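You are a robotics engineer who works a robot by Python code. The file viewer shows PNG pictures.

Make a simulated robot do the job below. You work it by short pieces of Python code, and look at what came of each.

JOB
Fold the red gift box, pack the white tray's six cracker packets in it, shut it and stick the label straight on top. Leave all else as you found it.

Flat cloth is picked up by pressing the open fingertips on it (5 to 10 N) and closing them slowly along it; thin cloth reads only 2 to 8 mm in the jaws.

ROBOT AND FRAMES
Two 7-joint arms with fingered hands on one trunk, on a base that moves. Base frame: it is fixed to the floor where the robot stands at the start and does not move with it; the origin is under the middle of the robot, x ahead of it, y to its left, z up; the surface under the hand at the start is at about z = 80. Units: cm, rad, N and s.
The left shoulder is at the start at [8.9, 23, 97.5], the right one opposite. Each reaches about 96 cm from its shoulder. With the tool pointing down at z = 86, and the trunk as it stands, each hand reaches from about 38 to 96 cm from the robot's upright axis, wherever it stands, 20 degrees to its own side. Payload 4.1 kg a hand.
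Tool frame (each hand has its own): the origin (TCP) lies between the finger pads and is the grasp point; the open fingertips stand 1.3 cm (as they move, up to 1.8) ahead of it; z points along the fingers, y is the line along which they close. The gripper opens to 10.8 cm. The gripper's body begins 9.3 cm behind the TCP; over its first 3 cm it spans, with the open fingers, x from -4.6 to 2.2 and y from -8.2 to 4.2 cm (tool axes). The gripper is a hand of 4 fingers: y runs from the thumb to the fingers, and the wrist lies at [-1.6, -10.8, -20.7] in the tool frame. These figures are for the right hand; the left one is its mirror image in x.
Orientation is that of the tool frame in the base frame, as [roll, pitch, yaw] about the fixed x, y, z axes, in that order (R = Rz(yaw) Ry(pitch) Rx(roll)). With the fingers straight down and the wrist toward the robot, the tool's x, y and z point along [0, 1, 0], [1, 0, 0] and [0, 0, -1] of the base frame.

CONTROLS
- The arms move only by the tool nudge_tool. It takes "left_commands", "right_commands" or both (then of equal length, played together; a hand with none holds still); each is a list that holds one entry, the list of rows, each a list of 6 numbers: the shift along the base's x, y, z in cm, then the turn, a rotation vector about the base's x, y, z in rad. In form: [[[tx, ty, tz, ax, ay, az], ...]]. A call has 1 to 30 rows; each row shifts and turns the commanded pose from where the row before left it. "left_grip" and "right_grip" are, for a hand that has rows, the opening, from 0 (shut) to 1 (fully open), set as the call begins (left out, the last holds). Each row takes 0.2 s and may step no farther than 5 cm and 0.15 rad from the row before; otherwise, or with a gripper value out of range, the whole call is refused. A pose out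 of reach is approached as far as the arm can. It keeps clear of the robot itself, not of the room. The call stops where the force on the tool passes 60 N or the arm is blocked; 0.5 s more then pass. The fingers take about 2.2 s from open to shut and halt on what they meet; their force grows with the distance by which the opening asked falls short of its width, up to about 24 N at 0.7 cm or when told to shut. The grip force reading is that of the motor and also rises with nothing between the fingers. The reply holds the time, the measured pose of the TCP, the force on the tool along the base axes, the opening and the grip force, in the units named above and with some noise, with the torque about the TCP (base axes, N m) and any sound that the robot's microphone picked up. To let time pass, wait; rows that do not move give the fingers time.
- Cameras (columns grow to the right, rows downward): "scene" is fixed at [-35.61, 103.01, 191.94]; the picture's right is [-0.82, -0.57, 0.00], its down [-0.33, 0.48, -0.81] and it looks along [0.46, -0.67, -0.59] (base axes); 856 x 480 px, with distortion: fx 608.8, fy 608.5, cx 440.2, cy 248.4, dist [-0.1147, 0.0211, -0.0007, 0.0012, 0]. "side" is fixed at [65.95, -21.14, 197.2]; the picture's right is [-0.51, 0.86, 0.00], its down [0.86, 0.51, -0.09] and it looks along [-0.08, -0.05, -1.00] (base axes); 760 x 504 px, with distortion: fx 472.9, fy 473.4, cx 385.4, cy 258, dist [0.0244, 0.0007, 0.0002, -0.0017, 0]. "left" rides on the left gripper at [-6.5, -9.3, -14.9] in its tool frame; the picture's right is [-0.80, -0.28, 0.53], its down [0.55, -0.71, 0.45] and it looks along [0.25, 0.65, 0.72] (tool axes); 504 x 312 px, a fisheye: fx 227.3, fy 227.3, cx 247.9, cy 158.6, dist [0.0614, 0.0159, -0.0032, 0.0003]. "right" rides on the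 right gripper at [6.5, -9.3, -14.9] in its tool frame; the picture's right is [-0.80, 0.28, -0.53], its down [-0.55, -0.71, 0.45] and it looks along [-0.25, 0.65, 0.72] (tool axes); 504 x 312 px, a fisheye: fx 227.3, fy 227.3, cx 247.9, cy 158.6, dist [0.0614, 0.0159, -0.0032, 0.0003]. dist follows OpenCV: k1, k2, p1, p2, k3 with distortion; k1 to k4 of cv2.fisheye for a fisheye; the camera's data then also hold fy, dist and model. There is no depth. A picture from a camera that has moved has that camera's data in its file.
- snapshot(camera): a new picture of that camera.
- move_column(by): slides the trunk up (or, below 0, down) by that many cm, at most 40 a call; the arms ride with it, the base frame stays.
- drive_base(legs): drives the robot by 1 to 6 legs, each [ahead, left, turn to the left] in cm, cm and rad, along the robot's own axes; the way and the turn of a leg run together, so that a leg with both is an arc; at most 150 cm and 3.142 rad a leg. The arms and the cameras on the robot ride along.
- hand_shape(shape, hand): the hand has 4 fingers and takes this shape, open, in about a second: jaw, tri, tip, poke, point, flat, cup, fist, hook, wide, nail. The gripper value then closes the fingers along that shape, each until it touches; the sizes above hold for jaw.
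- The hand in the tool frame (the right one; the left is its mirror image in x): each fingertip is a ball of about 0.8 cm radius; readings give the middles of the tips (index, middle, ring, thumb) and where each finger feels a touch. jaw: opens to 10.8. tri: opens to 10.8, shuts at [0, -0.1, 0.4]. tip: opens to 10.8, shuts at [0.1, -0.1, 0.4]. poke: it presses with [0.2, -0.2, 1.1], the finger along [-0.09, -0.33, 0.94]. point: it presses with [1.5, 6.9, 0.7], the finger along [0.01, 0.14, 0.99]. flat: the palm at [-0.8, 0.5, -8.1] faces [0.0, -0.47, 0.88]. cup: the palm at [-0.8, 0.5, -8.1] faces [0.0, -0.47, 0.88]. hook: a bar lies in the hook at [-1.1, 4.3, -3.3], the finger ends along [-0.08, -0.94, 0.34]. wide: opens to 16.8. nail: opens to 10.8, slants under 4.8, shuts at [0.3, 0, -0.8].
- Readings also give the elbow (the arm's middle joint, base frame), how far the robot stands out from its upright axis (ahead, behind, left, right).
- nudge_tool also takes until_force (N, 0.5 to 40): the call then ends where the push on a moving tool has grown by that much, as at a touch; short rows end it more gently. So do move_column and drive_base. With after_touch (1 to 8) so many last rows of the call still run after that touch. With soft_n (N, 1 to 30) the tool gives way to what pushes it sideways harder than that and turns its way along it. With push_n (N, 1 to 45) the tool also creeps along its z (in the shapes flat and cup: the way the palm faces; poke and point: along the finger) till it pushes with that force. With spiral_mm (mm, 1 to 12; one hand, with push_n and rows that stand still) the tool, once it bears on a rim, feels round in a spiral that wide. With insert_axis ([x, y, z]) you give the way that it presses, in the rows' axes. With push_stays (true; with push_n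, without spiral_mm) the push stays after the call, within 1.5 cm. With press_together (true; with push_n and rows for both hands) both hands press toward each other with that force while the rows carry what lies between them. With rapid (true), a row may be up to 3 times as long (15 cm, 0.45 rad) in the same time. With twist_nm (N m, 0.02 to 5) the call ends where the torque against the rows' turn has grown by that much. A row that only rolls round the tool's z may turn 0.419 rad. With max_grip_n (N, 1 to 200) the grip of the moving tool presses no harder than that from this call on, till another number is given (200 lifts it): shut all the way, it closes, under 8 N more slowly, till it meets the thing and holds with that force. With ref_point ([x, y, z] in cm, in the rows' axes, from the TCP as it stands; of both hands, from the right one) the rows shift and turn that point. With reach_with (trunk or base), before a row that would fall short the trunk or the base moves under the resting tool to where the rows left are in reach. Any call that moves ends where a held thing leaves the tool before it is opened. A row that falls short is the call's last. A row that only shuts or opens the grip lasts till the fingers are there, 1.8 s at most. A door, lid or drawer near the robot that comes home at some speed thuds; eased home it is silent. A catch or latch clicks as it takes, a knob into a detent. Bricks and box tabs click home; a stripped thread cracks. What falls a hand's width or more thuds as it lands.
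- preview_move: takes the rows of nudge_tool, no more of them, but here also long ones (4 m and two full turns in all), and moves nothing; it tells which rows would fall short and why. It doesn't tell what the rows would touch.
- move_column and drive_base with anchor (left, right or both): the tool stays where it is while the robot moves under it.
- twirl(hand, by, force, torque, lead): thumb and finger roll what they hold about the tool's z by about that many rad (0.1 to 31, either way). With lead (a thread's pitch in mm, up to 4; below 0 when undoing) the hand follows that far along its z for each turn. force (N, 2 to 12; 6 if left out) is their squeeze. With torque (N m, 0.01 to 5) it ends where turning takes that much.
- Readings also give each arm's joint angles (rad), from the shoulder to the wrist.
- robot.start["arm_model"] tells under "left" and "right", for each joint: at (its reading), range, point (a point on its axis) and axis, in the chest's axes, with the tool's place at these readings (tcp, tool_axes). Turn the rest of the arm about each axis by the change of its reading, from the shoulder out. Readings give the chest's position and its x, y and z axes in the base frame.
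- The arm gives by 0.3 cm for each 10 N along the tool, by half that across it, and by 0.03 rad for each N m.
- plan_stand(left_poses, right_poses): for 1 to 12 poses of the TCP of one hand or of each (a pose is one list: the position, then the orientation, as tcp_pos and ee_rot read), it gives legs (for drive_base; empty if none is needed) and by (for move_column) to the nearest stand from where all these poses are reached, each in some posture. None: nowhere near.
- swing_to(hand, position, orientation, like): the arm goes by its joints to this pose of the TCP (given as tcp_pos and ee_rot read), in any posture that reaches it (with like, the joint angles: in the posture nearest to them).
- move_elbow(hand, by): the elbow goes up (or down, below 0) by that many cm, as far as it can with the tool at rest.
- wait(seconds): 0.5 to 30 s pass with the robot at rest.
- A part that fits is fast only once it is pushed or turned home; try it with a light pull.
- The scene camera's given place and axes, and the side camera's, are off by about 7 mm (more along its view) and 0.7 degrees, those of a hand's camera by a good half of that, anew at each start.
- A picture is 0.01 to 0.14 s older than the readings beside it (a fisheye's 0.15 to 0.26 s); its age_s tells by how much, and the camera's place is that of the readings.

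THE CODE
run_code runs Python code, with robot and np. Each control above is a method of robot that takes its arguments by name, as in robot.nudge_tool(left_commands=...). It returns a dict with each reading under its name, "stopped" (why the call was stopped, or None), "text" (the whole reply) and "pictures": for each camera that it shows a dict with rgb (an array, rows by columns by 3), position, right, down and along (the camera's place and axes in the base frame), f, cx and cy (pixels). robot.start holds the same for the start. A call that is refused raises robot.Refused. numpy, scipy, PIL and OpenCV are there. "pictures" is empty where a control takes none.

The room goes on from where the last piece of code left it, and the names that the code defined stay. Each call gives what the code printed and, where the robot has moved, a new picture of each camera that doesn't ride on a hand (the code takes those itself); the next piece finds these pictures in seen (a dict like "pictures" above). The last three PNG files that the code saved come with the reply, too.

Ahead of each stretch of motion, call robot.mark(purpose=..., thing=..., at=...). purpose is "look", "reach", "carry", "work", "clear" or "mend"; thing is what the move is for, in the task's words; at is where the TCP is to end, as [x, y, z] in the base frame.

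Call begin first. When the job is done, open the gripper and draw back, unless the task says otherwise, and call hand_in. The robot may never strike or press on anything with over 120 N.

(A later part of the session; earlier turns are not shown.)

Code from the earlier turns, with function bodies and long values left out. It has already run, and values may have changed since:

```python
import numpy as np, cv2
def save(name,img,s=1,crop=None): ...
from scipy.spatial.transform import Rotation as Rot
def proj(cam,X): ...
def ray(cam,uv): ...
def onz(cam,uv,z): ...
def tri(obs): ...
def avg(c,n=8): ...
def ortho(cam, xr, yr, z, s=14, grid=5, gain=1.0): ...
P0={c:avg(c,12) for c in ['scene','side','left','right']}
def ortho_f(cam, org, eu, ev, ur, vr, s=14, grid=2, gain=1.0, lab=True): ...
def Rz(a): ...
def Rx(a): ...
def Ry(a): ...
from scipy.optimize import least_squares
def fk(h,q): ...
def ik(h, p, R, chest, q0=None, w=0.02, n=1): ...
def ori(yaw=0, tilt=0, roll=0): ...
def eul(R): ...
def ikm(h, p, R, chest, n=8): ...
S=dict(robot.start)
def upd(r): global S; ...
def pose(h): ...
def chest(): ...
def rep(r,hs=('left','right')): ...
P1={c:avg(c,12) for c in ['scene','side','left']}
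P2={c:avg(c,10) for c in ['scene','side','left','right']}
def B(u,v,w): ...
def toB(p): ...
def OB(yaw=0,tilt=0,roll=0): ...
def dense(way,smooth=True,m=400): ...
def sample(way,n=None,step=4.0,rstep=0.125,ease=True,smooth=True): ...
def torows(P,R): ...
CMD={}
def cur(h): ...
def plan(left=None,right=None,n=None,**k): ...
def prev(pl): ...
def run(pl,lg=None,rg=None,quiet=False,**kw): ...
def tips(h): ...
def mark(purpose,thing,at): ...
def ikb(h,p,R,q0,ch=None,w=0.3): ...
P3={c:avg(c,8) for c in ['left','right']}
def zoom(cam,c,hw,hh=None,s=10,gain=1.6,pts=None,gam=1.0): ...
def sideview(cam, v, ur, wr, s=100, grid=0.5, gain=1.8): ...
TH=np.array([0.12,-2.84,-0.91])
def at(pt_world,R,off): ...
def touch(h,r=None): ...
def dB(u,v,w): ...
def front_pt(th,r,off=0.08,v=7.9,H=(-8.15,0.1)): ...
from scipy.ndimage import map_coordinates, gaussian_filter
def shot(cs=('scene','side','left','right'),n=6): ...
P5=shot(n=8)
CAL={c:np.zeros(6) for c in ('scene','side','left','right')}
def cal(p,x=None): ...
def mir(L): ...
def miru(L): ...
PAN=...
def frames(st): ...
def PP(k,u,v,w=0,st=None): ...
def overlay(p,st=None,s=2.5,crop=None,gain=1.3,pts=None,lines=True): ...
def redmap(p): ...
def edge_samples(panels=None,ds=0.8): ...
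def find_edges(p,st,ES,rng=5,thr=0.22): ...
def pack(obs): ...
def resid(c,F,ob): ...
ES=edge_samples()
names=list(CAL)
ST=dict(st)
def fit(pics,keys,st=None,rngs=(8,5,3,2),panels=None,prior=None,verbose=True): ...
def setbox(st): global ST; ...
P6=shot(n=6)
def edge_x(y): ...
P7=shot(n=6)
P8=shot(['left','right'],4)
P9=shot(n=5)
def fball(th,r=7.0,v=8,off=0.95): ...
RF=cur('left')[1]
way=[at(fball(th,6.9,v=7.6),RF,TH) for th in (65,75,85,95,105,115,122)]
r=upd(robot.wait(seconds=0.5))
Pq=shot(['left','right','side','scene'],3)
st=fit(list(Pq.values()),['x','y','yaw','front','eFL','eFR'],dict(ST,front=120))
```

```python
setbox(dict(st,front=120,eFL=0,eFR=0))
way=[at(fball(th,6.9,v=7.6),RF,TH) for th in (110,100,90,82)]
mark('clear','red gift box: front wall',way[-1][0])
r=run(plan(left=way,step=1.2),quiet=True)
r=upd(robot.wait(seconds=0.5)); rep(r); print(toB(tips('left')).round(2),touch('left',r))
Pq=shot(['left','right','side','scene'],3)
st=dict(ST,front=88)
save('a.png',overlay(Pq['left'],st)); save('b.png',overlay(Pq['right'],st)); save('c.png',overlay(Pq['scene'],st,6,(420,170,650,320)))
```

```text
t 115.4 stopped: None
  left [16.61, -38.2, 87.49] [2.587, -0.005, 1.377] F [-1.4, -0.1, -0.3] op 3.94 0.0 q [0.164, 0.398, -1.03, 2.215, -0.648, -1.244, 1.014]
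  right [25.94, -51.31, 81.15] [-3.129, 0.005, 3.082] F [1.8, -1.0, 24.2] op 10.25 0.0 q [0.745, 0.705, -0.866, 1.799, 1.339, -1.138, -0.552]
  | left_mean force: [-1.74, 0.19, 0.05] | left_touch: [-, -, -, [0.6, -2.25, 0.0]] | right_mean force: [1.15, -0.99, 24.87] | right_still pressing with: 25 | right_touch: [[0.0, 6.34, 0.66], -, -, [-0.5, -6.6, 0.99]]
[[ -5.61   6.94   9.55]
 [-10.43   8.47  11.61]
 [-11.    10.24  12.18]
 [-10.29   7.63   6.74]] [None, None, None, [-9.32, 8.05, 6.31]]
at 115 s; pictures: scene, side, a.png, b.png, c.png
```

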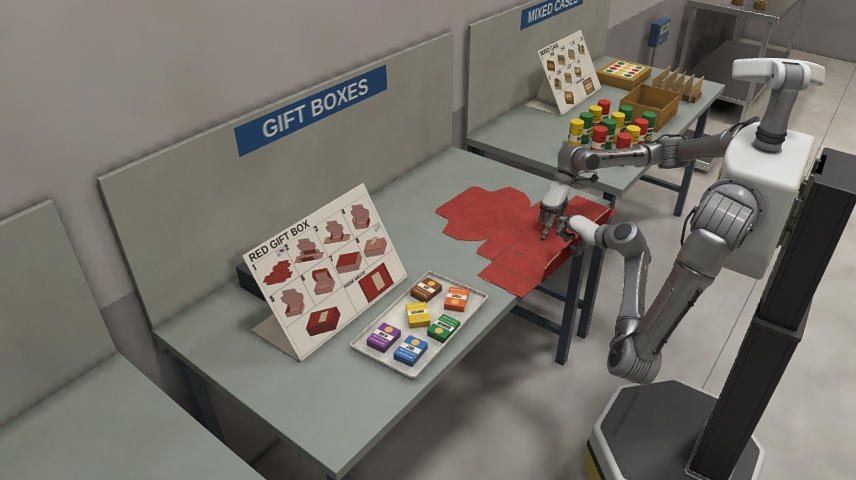

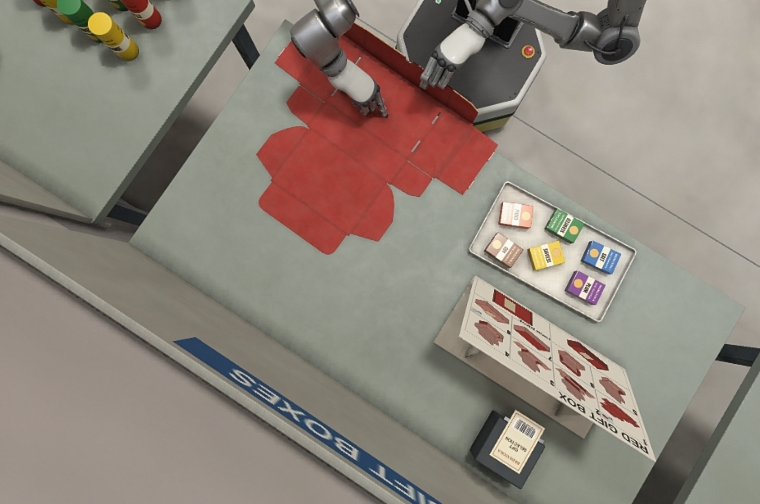

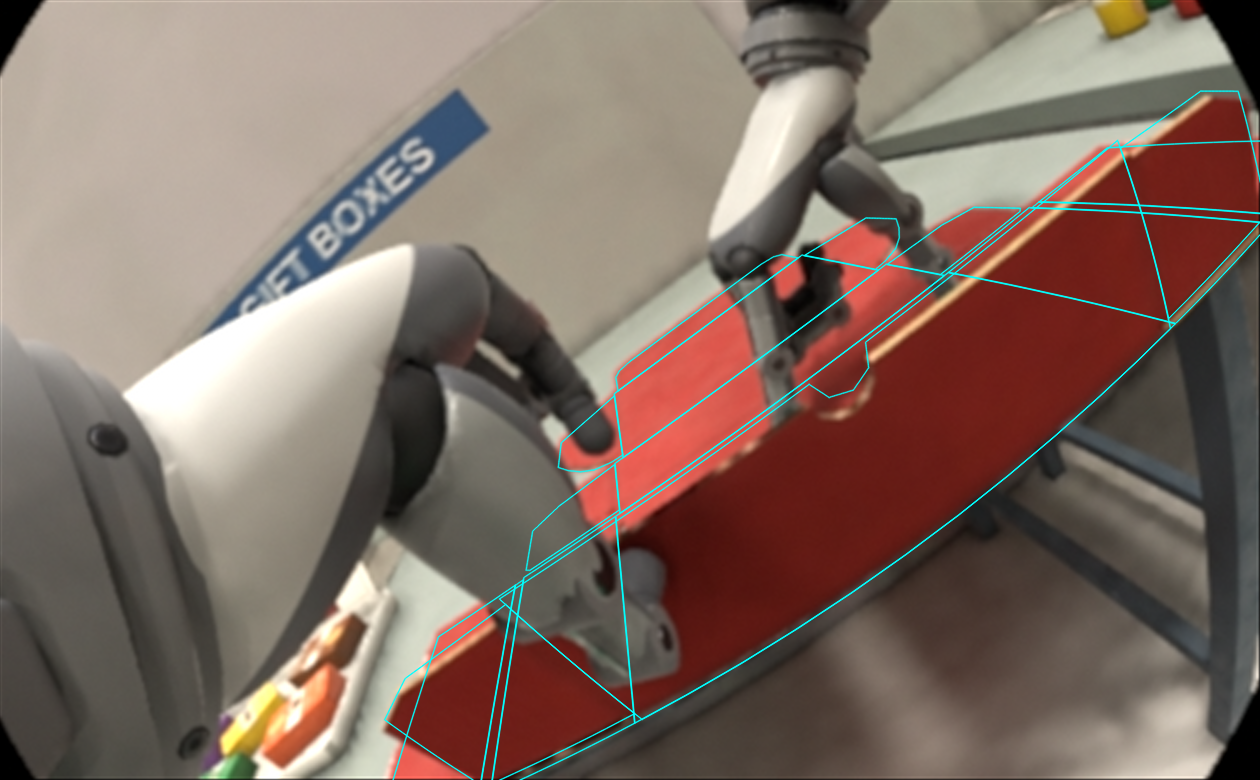

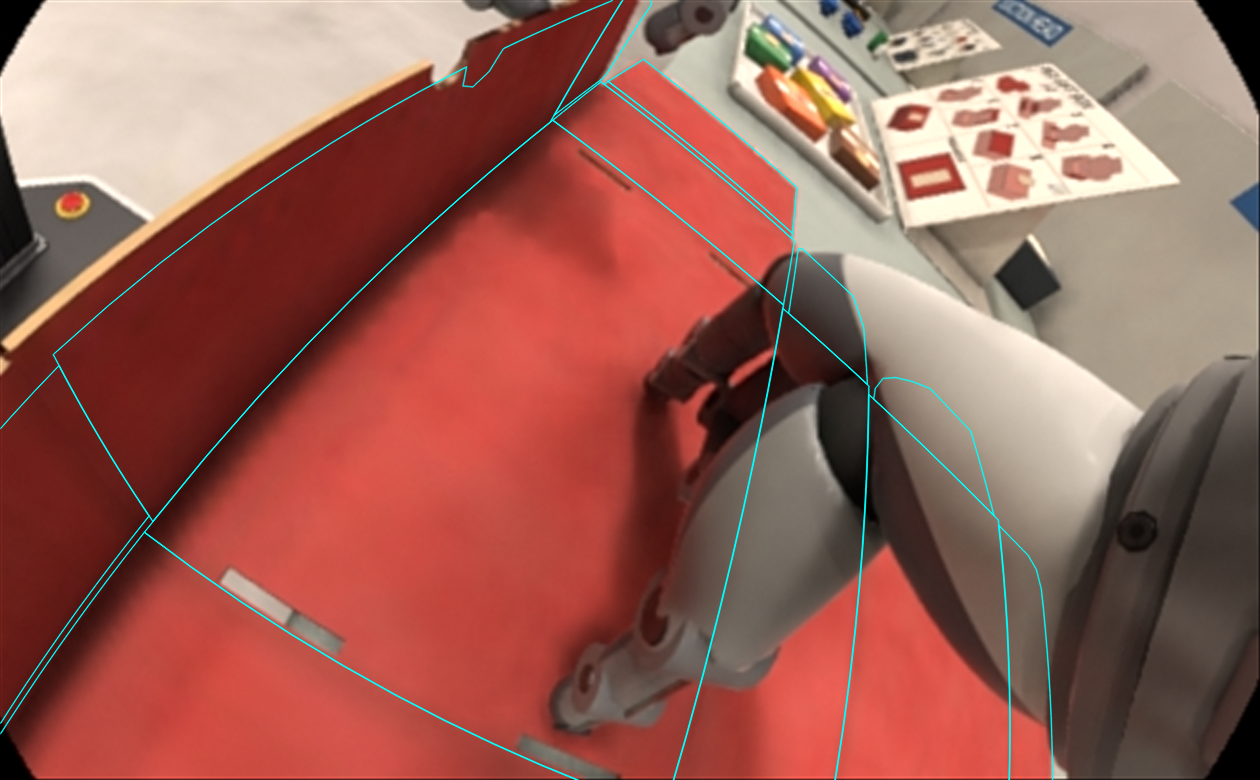

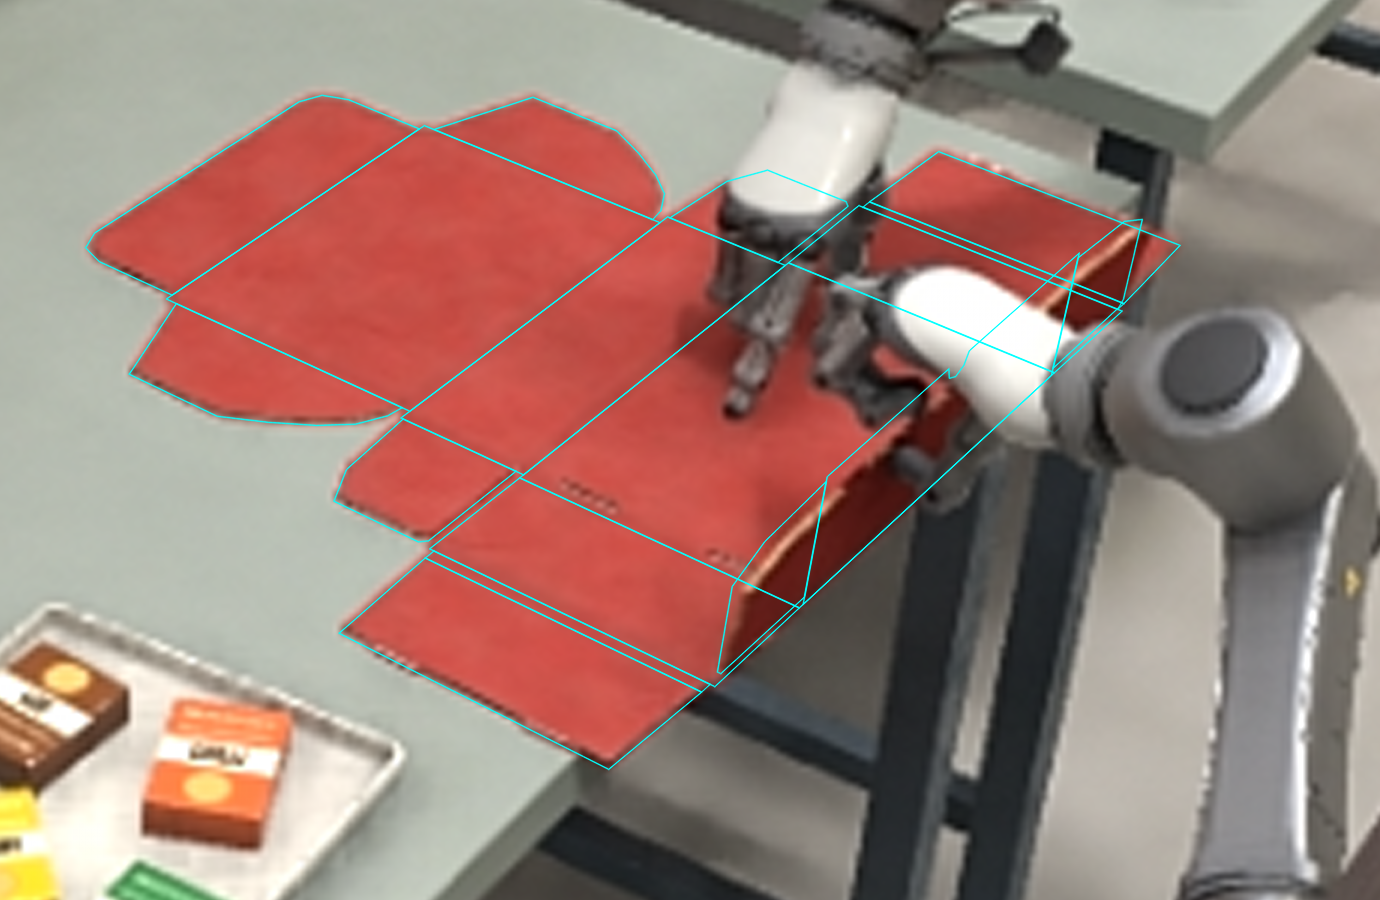

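```python
mark('clear','red gift box: front wall',at(fball(30,6.9,v=7.6),RF,TH)[0])
for ths in ((74,66,58),(50,42),(34,26),(18,10)):
    r=run(plan(left=[at(fball(th,6.9,v=7.6),RF,TH) for th in ths],step=1.2,ease=False),quiet=True)
    print(ths[-1],r['left_ft_force'],touch('left',r))
    if not r.get('left_touch'): break
Pq=shot(['left','right','side','scene'],3)
st=dict(ST,front=ths[-1])
save('a.png',overlay(Pq['left'],st)); save('b.png',overlay(Pq['right'],st)); save('c.png',overlay(Pq['scene'],st,6,(420,170,650,320)))
```

```text
58 [-0.6, -0.3, 0.2] None
at 116 s; pictures: scene, side, a.png, b.png, c.png
```

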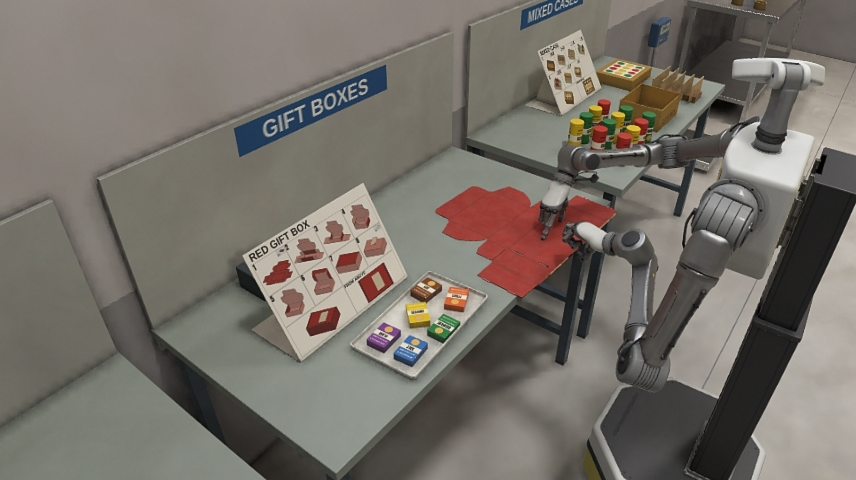

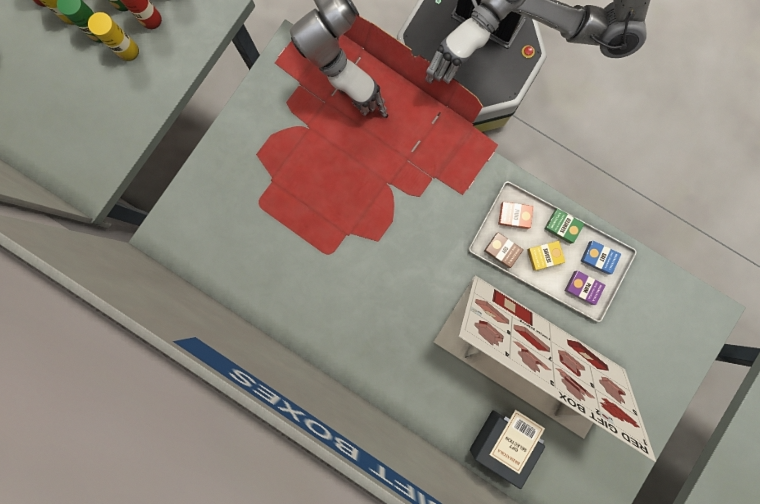

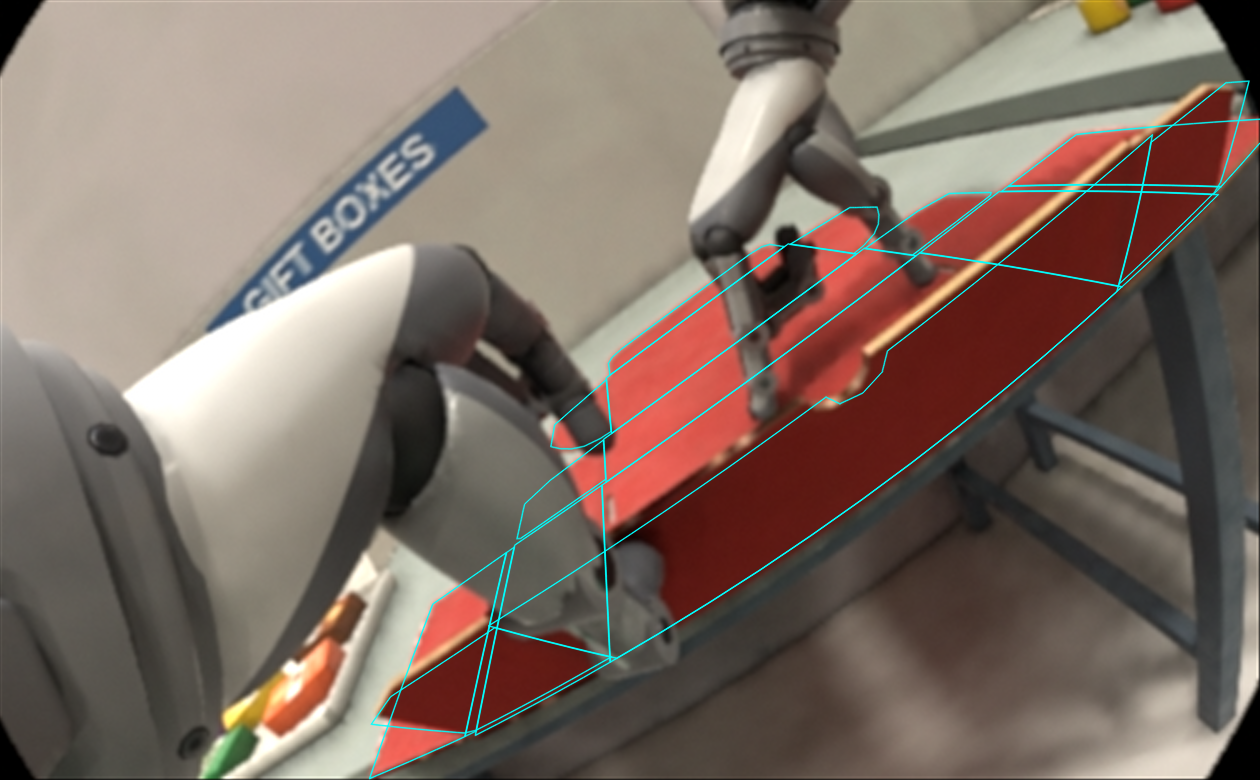

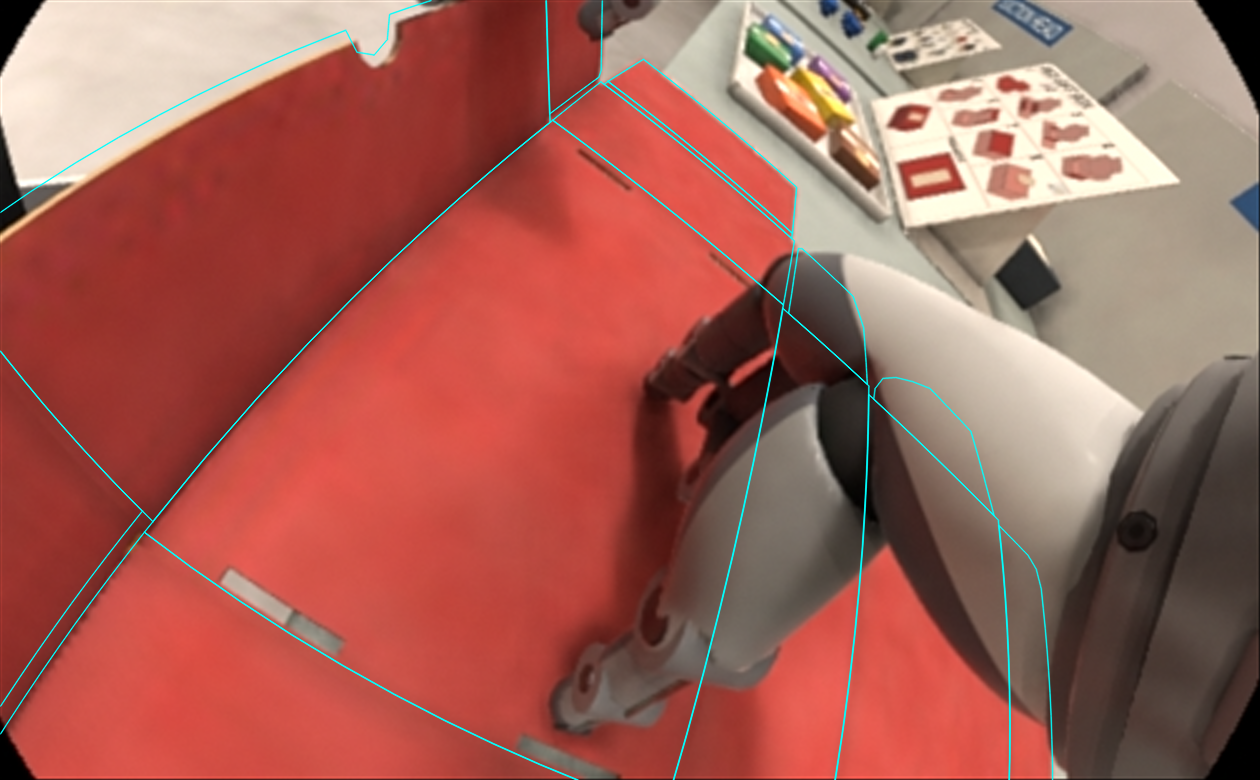

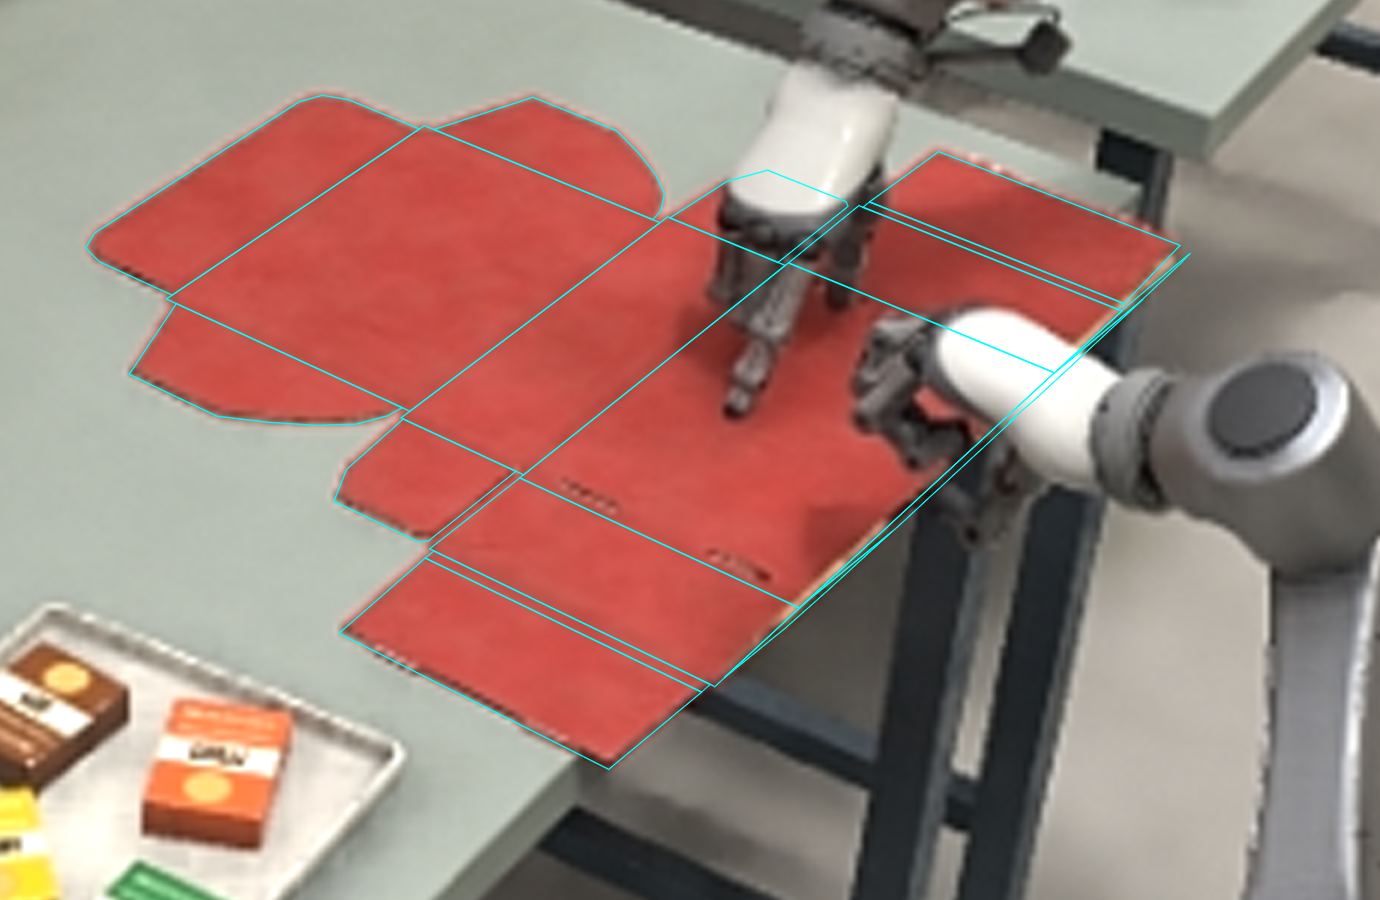

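```python
from matplotlib.path import Path as MPath
```

```text
Traceback (most recent call last):
  File "code39", line 2, in <module>
    from matplotlib.path import Path as MPath
ModuleNotFoundError: No module named 'matplotlib'
at 116 s; pictures: none, as the robot has not moved
```

```python
def inpoly(poly,q):
    poly=np.asarray(poly,float); x,y=q[:,0],q[:,1]; ins=np.zeros(len(q),bool)
    for (x1,y1),(x2,y2) in zip(poly,np.roll(poly,-1,0)):
        if y1==y2: continue
        ins^=((y1>y)!=(y2>y))&(x<(x2-x1)*(y-y1)/(y2-y1)+x1)
    return ins
def hidden(X,o,F,own):
    hid=np.zeros(len(X),bool)
    for k,(R,t) in F.items():
        a=(o-t)@R; b=(X-t)@R; den=a[2]-b[:,2]
        with np.errstate(all='ignore'): s=a[2]/den
        L=np.linalg.norm(X-o,axis=1); ok=(s>0)&((1-s)*L>0.6)&(own!=k)
        if ok.any():
            q=a[:2]+s[ok,None]*(b[ok,:2]-a[:2]); hid[np.nonzero(ok)[0][inpoly(PAN[k][3],q)]]=True
    return hid
def grads(p):
    if 'gr' not in p:
        a=np.log(np.asarray(p['rgb'],np.float32)+15); p['gr']=[[gaussian_filter(a[...,c],0.8,order=o) for c in range(3)] for o in ((0,1),(1,0))]
    return p['gr']
ESall=edge_samples(ds=0.5)
def energy(pics,st,panels,per=False):
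    F=frames(st); E=[e for e in ESall if e[0] in panels]; own=np.array([e[0] for e in E])
    Rs=np.array([F[e[0]][0] for e in E]); ts=np.array([F[e[0]][1] for e in E])
    Q=np.array([[*e[1],0] for e in E]); Dd=np.array([[*e[2],0] for e in E]); X=np.einsum('nij,nj->ni',Rs,Q)+ts; T=np.einsum('nij,nj->ni',Rs,Dd); N=Rs[:,:,2]
    out=[]
    for p in pics:
        c=cal(p); g=grads(p); H,W=g[0][0].shape; vis=~hidden(X,c['position'],F,own)&((X-c['position'])@c['along']>2); tot=0
        for sg in (-0.09,0.09):
            uv=proj(c,X+sg*N); e=proj(c,X+sg*N+0.1*T)-uv; n=np.c_[-e[:,1],e[:,0]]/(np.linalg.norm(e,axis=1)[:,None]+1e-9)
            ok=vis&(uv[:,0]>2)&(uv[:,0]<W-3)&(uv[:,1]>2)&(uv[:,1]<H-3)
            m=sum((map_coordinates(g[0][k],[uv[ok,1],uv[ok,0]],order=1)*n[ok,0]+map_coordinates(g[1][k],[uv[ok,1],uv[ok,0]],order=1)*n[ok,1])**2 for k in range(3))
            tot+=np.sum(np.minimum(np.sqrt(m),0.25))
        out.append(tot)
    return out if per else sum(out)
def desc(k): return [k]+[x for c,(par,*_) in PAN.items() if par==k for x in desc(c)]
def scan(pics,st,key,lo,hi,step=1.0,panels=None,verbose=True):
    vals=np.arange(lo,hi+1e-6,step); panels=panels or (desc(key) if key in PAN else list(PAN))
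    E=np.array([energy(pics,dict(st,**{key:v}),panels,True) for v in vals]); best=vals[np.argmax(E.sum(1))]
    if verbose: print(key,'best',round(best,2),'per cam',{p['name']:round(vals[np.argmax(E[:,i])],2) for i,p in enumerate(pics)})
    return dict(st,**{key:float(best)})
st=scan(list(Pq.values()),ST,'front',50,75,0.5)
Pr=shot(n=3); st=scan(list(Pr.values()),ST,'front',50,75,0.5); print(S['time'])
```

```text
front best 59.5 per cam {'left': np.float64(59.5), 'right': np.float64(67.5), 'side': np.float64(63.5), 'scene': np.float64(59.5)}
front best 59.5 per cam {'scene': np.float64(59.5), 'side': np.float64(63.5), 'left': np.float64(59.5), 'right': np.float64(67.5)}
116.4
at 116 s; pictures: none, as the robot has not moved
```

```python
def outward(k,q,d):
    n=np.array([d[1],-d[0]]); return n if not inpoly(PAN[k][3],(q+0.15*n)[None])[0] else -n
def find2(p,st,rng):
    obs=find_edges(p,st,ES,rng); c=cal(p); F=frames(st); ks,Q,uv,n=pack(obs)
    dmap={(k,round(q[0],3),round(q[1],3)):d for k,q,d in ES}
    for i,k in enumerate(ks):
        q=Q[i,:2]; o=outward(k,q,dmap[(k,round(q[0],3),round(q[1],3))]); R,t=F[k]; cl=(c['position']-t)@R
        Q[i,2]=-0.09 if (cl[:2]-q)@o>0 else 0.09
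    return ks,Q,uv,n
flat={k:0.0 for k in PAN if k!='floor'}
ep=[([P0['side'],P2['side'],P0['scene'],P2['scene'],P0['left'],P1['left'],P2['left'],P3['left'],P0['right'],P2['right'],P3['right']],(45.44,-46.44,-5.0)),
    (list(P5.values()),(45.57,-46.46,-5.28)),(list(P6.values()),(45.64,-46.49,-5.45)),([P7['side'],P7['scene'],P7['left']],(45.54,-46.5,-5.5)),
    (list(P8.values()),(44.79,-46.86,-4.89)),(list(P9.values()),(23.0,-46.33,-2.95))]
Mcam=np.array([[-0.80,-0.28,0.53],[0.55,-0.71,0.45],[0.25,0.65,0.72]]); 
Pl=P3['left']; pL3=np.array([30.2,-37.49,83.94]); RL3=Rot.from_euler('xyz',[2.798,0.001,1.491]).as_matrix()
selfpts=pL3+np.array([[0.12,-2.84,-0.91],[-0.18,2.7,-0.79]])@RL3.T; selfuv=np.array([[256.3,228.5],[238.1,174.8]])
x=np.r_[np.concatenate([CAL[n] for n in names]),np.concatenate([e[1] for e in ep]),1.0,0.0]
for it in range(2):
    OB_=[[find2(p,dict(ST,**flat,x=x[24+3*j],y=x[25+3*j],yaw=x[26+3*j]),3) for p in e[0]] for j,e in enumerate(ep)]
    def f(x):
        r=[]
        for j,e in enumerate(ep):
            F=frames(dict(ST,**flat,x=x[24+3*j],y=x[25+3*j],yaw=x[26+3*j]))
            for p,ob in zip(e[0],OB_[j]):
                i=names.index(p['name']); Q=ob[1].copy(); Q[:,:2]*=x[-2]
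                rr=resid(cal(p,x[6*i:6*i+6]),F,(ob[0],Q,ob[2],ob[3])); r.append(rr*(0.5 if p['name'] in('side','scene') else 0.6))
        for i,nm in enumerate(names):
            k=1 if nm in('scene','side') else 0.55
            r.append(3*x[6*i:3+6*i]/(0.5*k)); r.append(3*x[3+6*i:6+6*i]/(0.008*k))
        r.append([x[-1]])
        return np.concatenate(r)
    def g(x): return np.r_[f(x),np.repeat(((proj(cal(Pl,x[12:18]),selfpts)-selfuv).ravel())*0.5,12)]
    s=least_squares(g,x,loss='soft_l1',f_scale=0.7,x_scale=np.r_[np.tile([1,1,1,.01,.01,.01],4),np.ones(18),.01,1]); x=s.x
    for i,nm in enumerate(names): CAL[nm]=x[6*i:6*i+6].copy()
    print(np.median(np.abs(s.fun)),x[24:].round(3))
print({k:v.round(4) for k,v in CAL.items()}); print(proj(cal(Pl),selfpts)-selfuv)
st=fit(list(Pr.values()),['x','y','yaw'],dict(ST,front=62),panels=['lid','tuck','dL','dR','eBL','eBR','iL','iR','back'])
st=scan(list(Pr.values()),st,'front',50,75,0.5)
save('a.png',overlay(Pr['left'],st)); save('b.png',overlay(Pr['right'],st))
```

```text
0.10652209854112628 [ 45.38  -46.508  -5.008  45.481 -46.503  -5.335  45.581 -46.543  -5.519
  45.494 -46.541  -5.523  44.873 -47.024  -4.778  23.015 -46.481  -2.84
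   0.994   0.   ]
0.1082835538263587 [ 45.374 -46.51   -5.005  45.474 -46.504  -5.335  45.581 -46.545  -5.516
  45.488 -46.534  -5.506  44.886 -47.014  -4.784  23.014 -46.486  -2.83
   0.994   0.   ]
{'scene': array([ 0.0427, -0.1611,  0.9329, -0.008 ,  0.0023, -0.0041]), 'side': array([ 3.680e-02,  6.170e-02,  6.921e-01, -2.800e-03, -5.000e-04,
        3.100e-03]), 'left': array([-4.444e-01,  2.557e-01, -6.900e-03,  6.000e-04,  5.400e-03,
       -2.000e-04]), 'right': array([-0.2371, -0.0081, -0.109 ,  0.0033,  0.001 ,  0.0037])}
[[-1.28001645  2.18069551]
 [ 0.90170902 -2.53857785]]
[150, 161, 80, 26] {'x': np.float64(23.38), 'y': np.float64(-46.21), 'yaw': np.float64(-5.14)} res 0.28
front best 60.5 per cam {'scene': np.float64(59.5), 'side': np.float64(65.0), 'left': np.float64(59.0), 'right': np.float64(65.5)}
at 116 s; pictures: a.png, b.png
```

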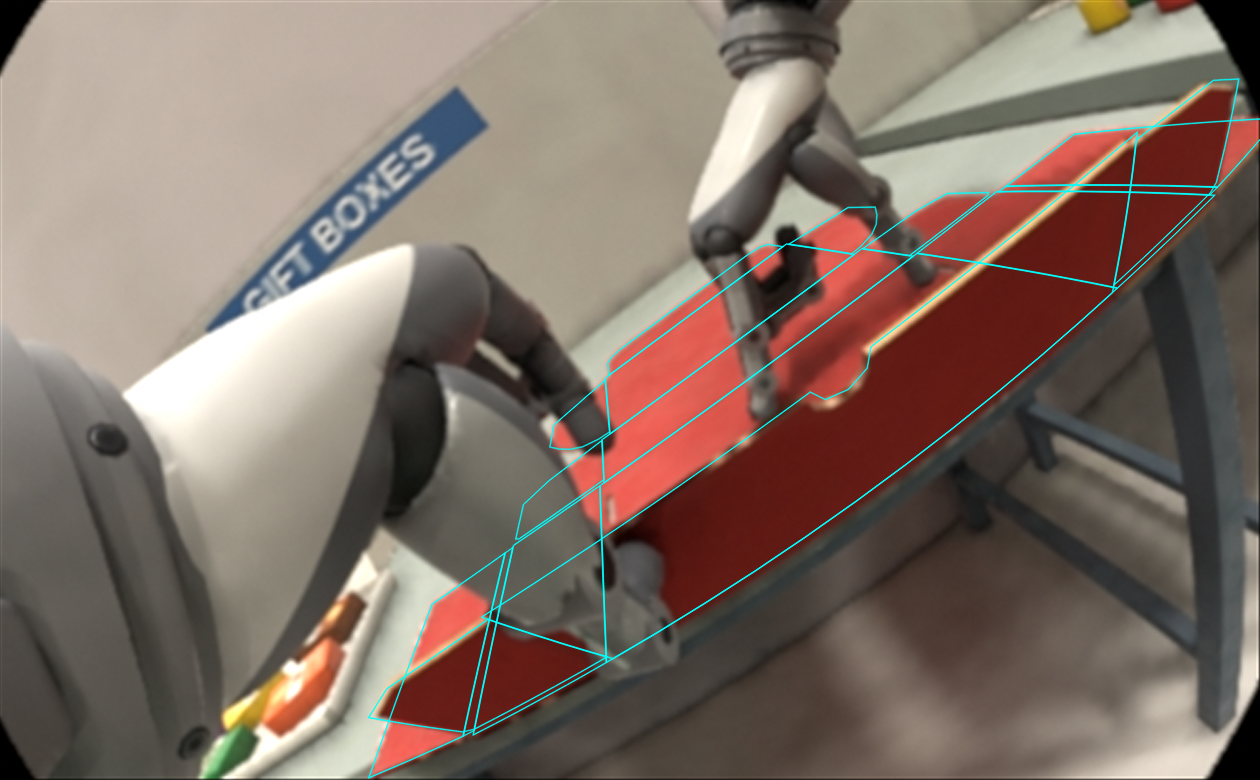

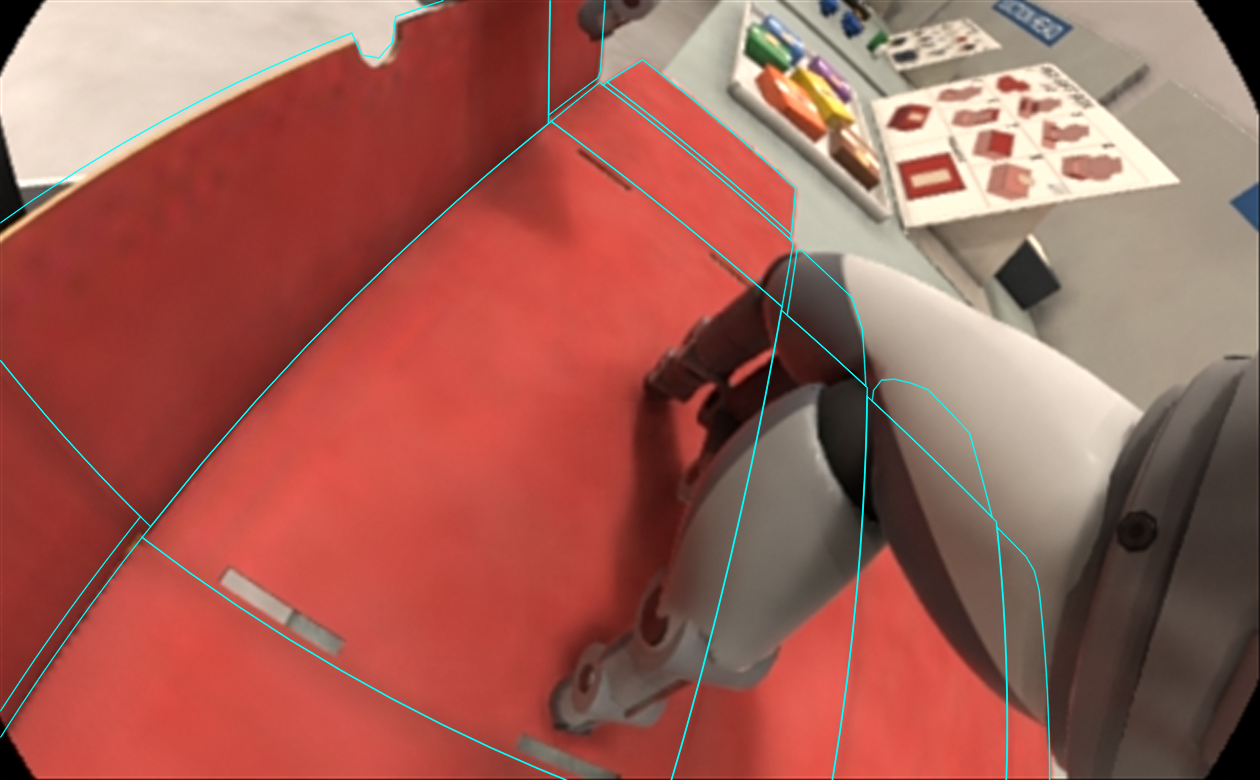

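```python
setbox(dict(st,front=61))
def RFt(th): return OB(-7,32-12*np.clip((th-90)/60,0,1))
way=[at(fball(th,6.7,v=8),RFt(th),TH) for th in (70,82,94,106,118,126)]
mark('work','red gift box: crease the front wall',at(fball(153,6.6,v=8),RFt(153),TH)[0])
r=run(plan(left=way,step=1.6),quiet=True)
way=[at(fball(th,6.6,v=8,off=1.0),RFt(th),TH) for th in (135,144,153)]
r=run(plan(left=way,step=0.6,ease=False),until_force=7,quiet=True); print(r['stopped'])
r=upd(robot.wait(seconds=1.0)); rep(r); print(toB(tips('left')).round(2),touch('left',r))
Pq=shot(n=3); st=scan(list(Pq.values()),ST,'front',125,165,1)
save('a.png',overlay(Pq['left'],st)); save('b.png',overlay(Pq['right'],st))
```

```text
stopped in row 5 (left hand): the force on the tool changed by as much as was asked; the commanded pose now lies on the row's line, as far along as the tool got
t 121.0 stopped: None
  left [22.87, -38.39, 85.64] [2.777, -0.003, 1.357] F [-7.3, 1.4, 2.9] op 3.9 0.0 q [0.342, 0.382, -0.935, 2.1, -0.293, -1.323, 0.948]
  right [25.94, -51.3, 81.15] [-3.131, 0.005, 3.082] F [2.4, 0.0, 23.6] op 10.24 0.0 q [0.744, 0.703, -0.866, 1.796, 1.339, -1.136, -0.555]
  | left_mean force: [-5.94, 1.22, 3.03] | left_touch: [-, -, -, [0.62, -2.34, 0.02]] | right_mean force: [2.04, -0.59, 24.12] | right_still pressing with: 25 | right_touch: [[-0.01, 6.4, 0.68], -, -, [-0.45, -6.61, 0.95]]
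[[ 1.    7.36  7.31]
 [-3.31  8.93 10.26]
 [-3.73 10.7  10.97]
 [-4.14  8.23  5.54]] [None, None, None, [-3.29, 8.63, 4.79]]
front best 138.0 per cam {'scene': np.float64(137.0), 'side': np.float64(138.0), 'left': np.float64(130.0), 'right': np.float64(139.0)}
at 121 s; pictures: scene, side, a.png, b.png
```

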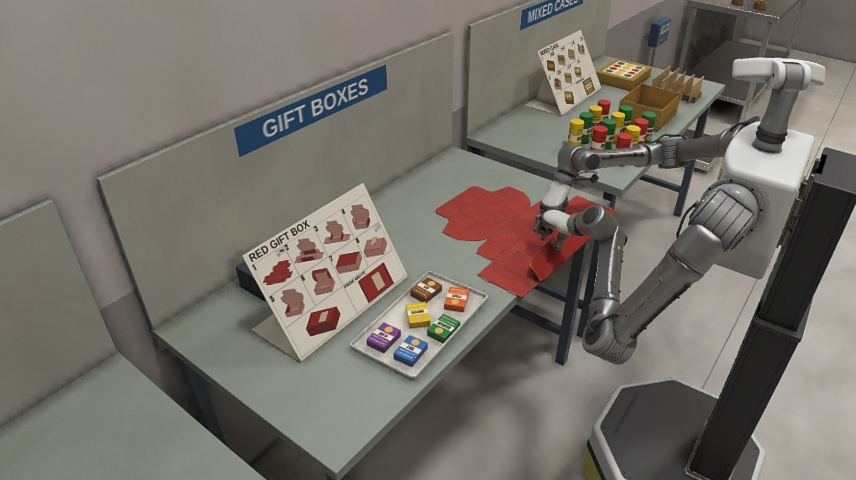

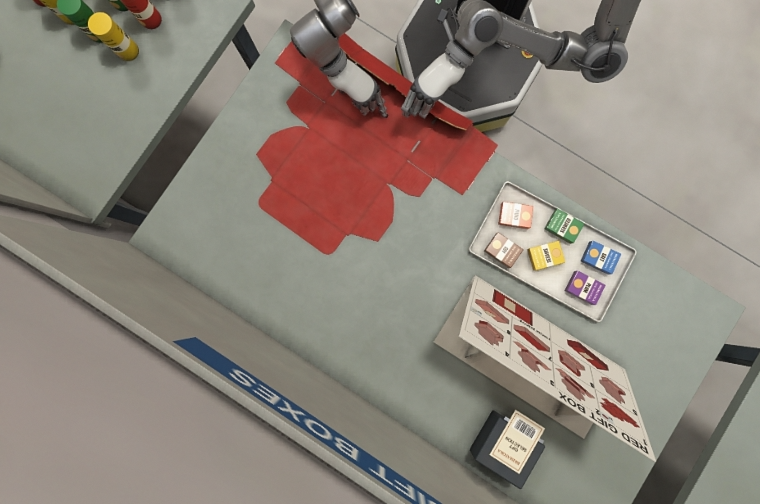

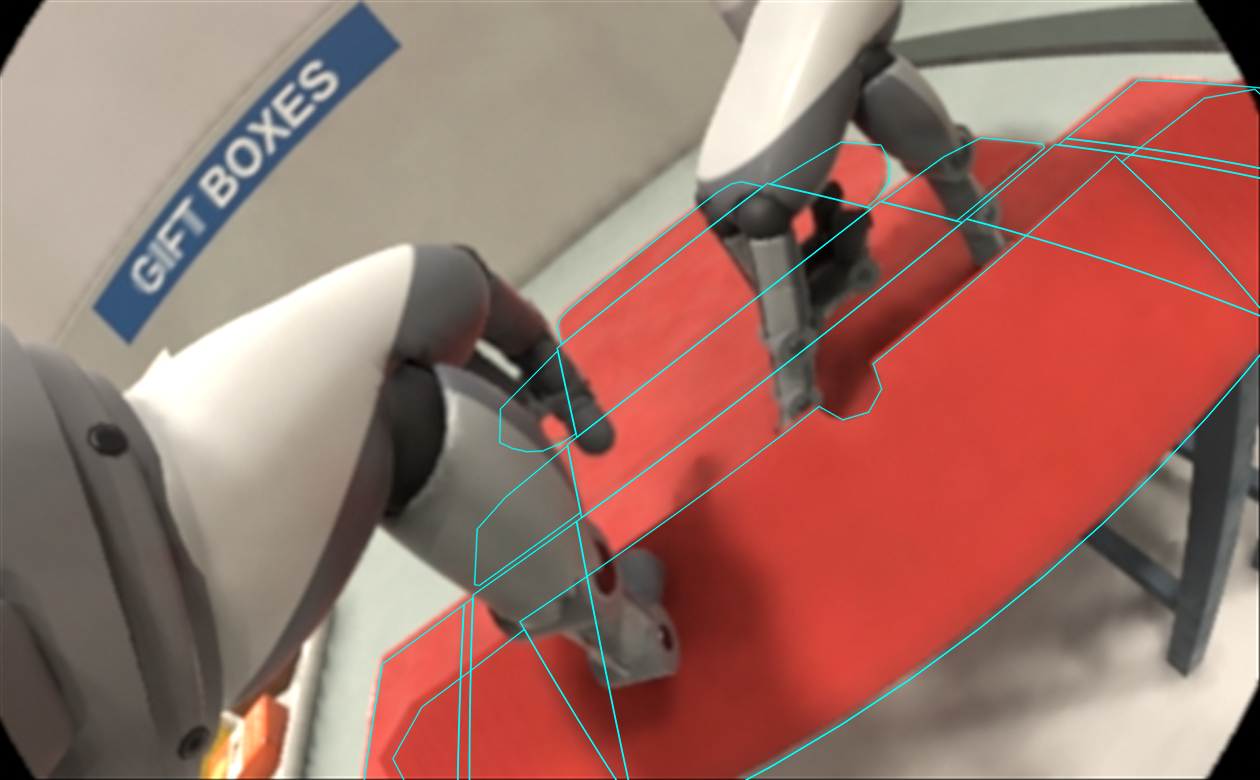

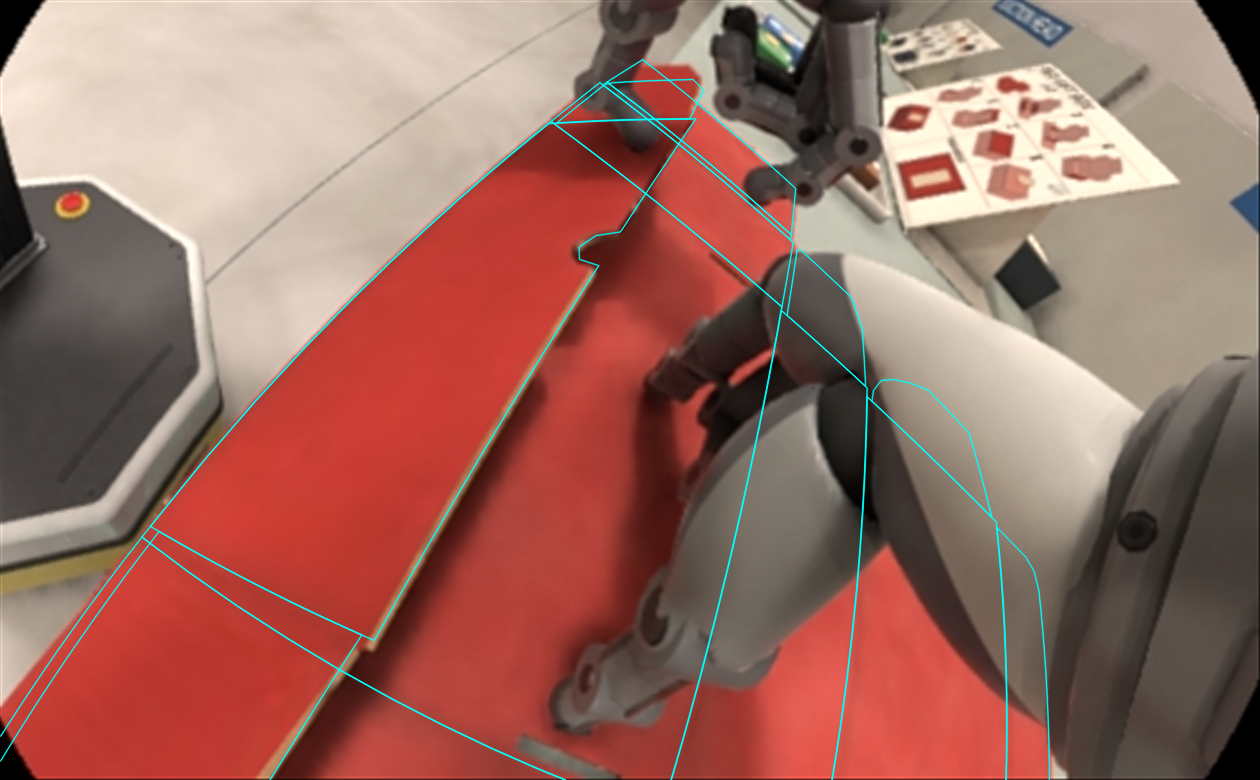

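```python
st1=scan(list(Pq.values()),st,'eFL',-25,15,1); st1=scan(list(Pq.values()),st1,'eFR',-25,15,1)
way=[at(fball(th,6.7,v=8),OB(-7,22+6*(138-th)/74),TH) for th in (126,114,102,90,78,64)]
mark('clear','red gift box: front wall',way[-1][0])
r=run(plan(left=way,step=1.6)); print(toB(tips('left')).round(2),touch('left',r))
Pq=shot(n=3); st=scan(list(Pq.values()),ST,'front',60,100,0.5)
st=scan(list(Pq.values()),st,'eFL',-25,15,1); st=scan(list(Pq.values()),st,'eFR',-25,15,1)
save('a.png',overlay(Pq['left'],st)); save('b.png',overlay(Pq['right'],st))
```

```text
eFL best -8.0 per cam {'scene': np.float64(-8.0), 'side': np.float64(-10.0), 'left': np.float64(-24.0), 'right': np.float64(-7.0)}
eFR best -10.0 per cam {'scene': np.float64(3.0), 'side': np.float64(-12.0), 'left': np.float64(-7.0), 'right': np.float64(-8.0)}
t 122.9 stopped: None
  left [15.05, -37.99, 86.31] [2.657, -0.001, 1.358] F [-0.7, -0.8, -0.1] op 3.94 0.0 q [0.15, 0.412, -1.051, 2.241, -0.597, -1.283, 0.997]
  | right_still pressing with: 25 | right_touch: [[0.06, 6.44, 0.8], -, -, [-0.48, -6.61, 0.88]] | left joints allow a turn about the tool's z of: [4.189, -1.047]
[[ -7.04   7.09   8.24]
 [-11.67   8.7   10.63]
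 [-12.16  10.48  11.25]
 [-11.93   7.92   5.85]] None
front best 72.0 per cam {'scene': np.float64(60.0), 'side': np.float64(76.5), 'left': np.float64(69.5), 'right': np.float64(100.0)}
eFL best 0.0 per cam {'scene': np.float64(-1.0), 'side': np.float64(4.0), 'left': np.float64(-7.0), 'right': np.float64(4.0)}
eFR best -1.0 per cam {'scene': np.float64(-2.0), 'side': np.float64(3.0), 'left': np.float64(-9.0), 'right': np.float64(5.0)}
at 123 s; pictures: scene, side, a.png, b.png
```

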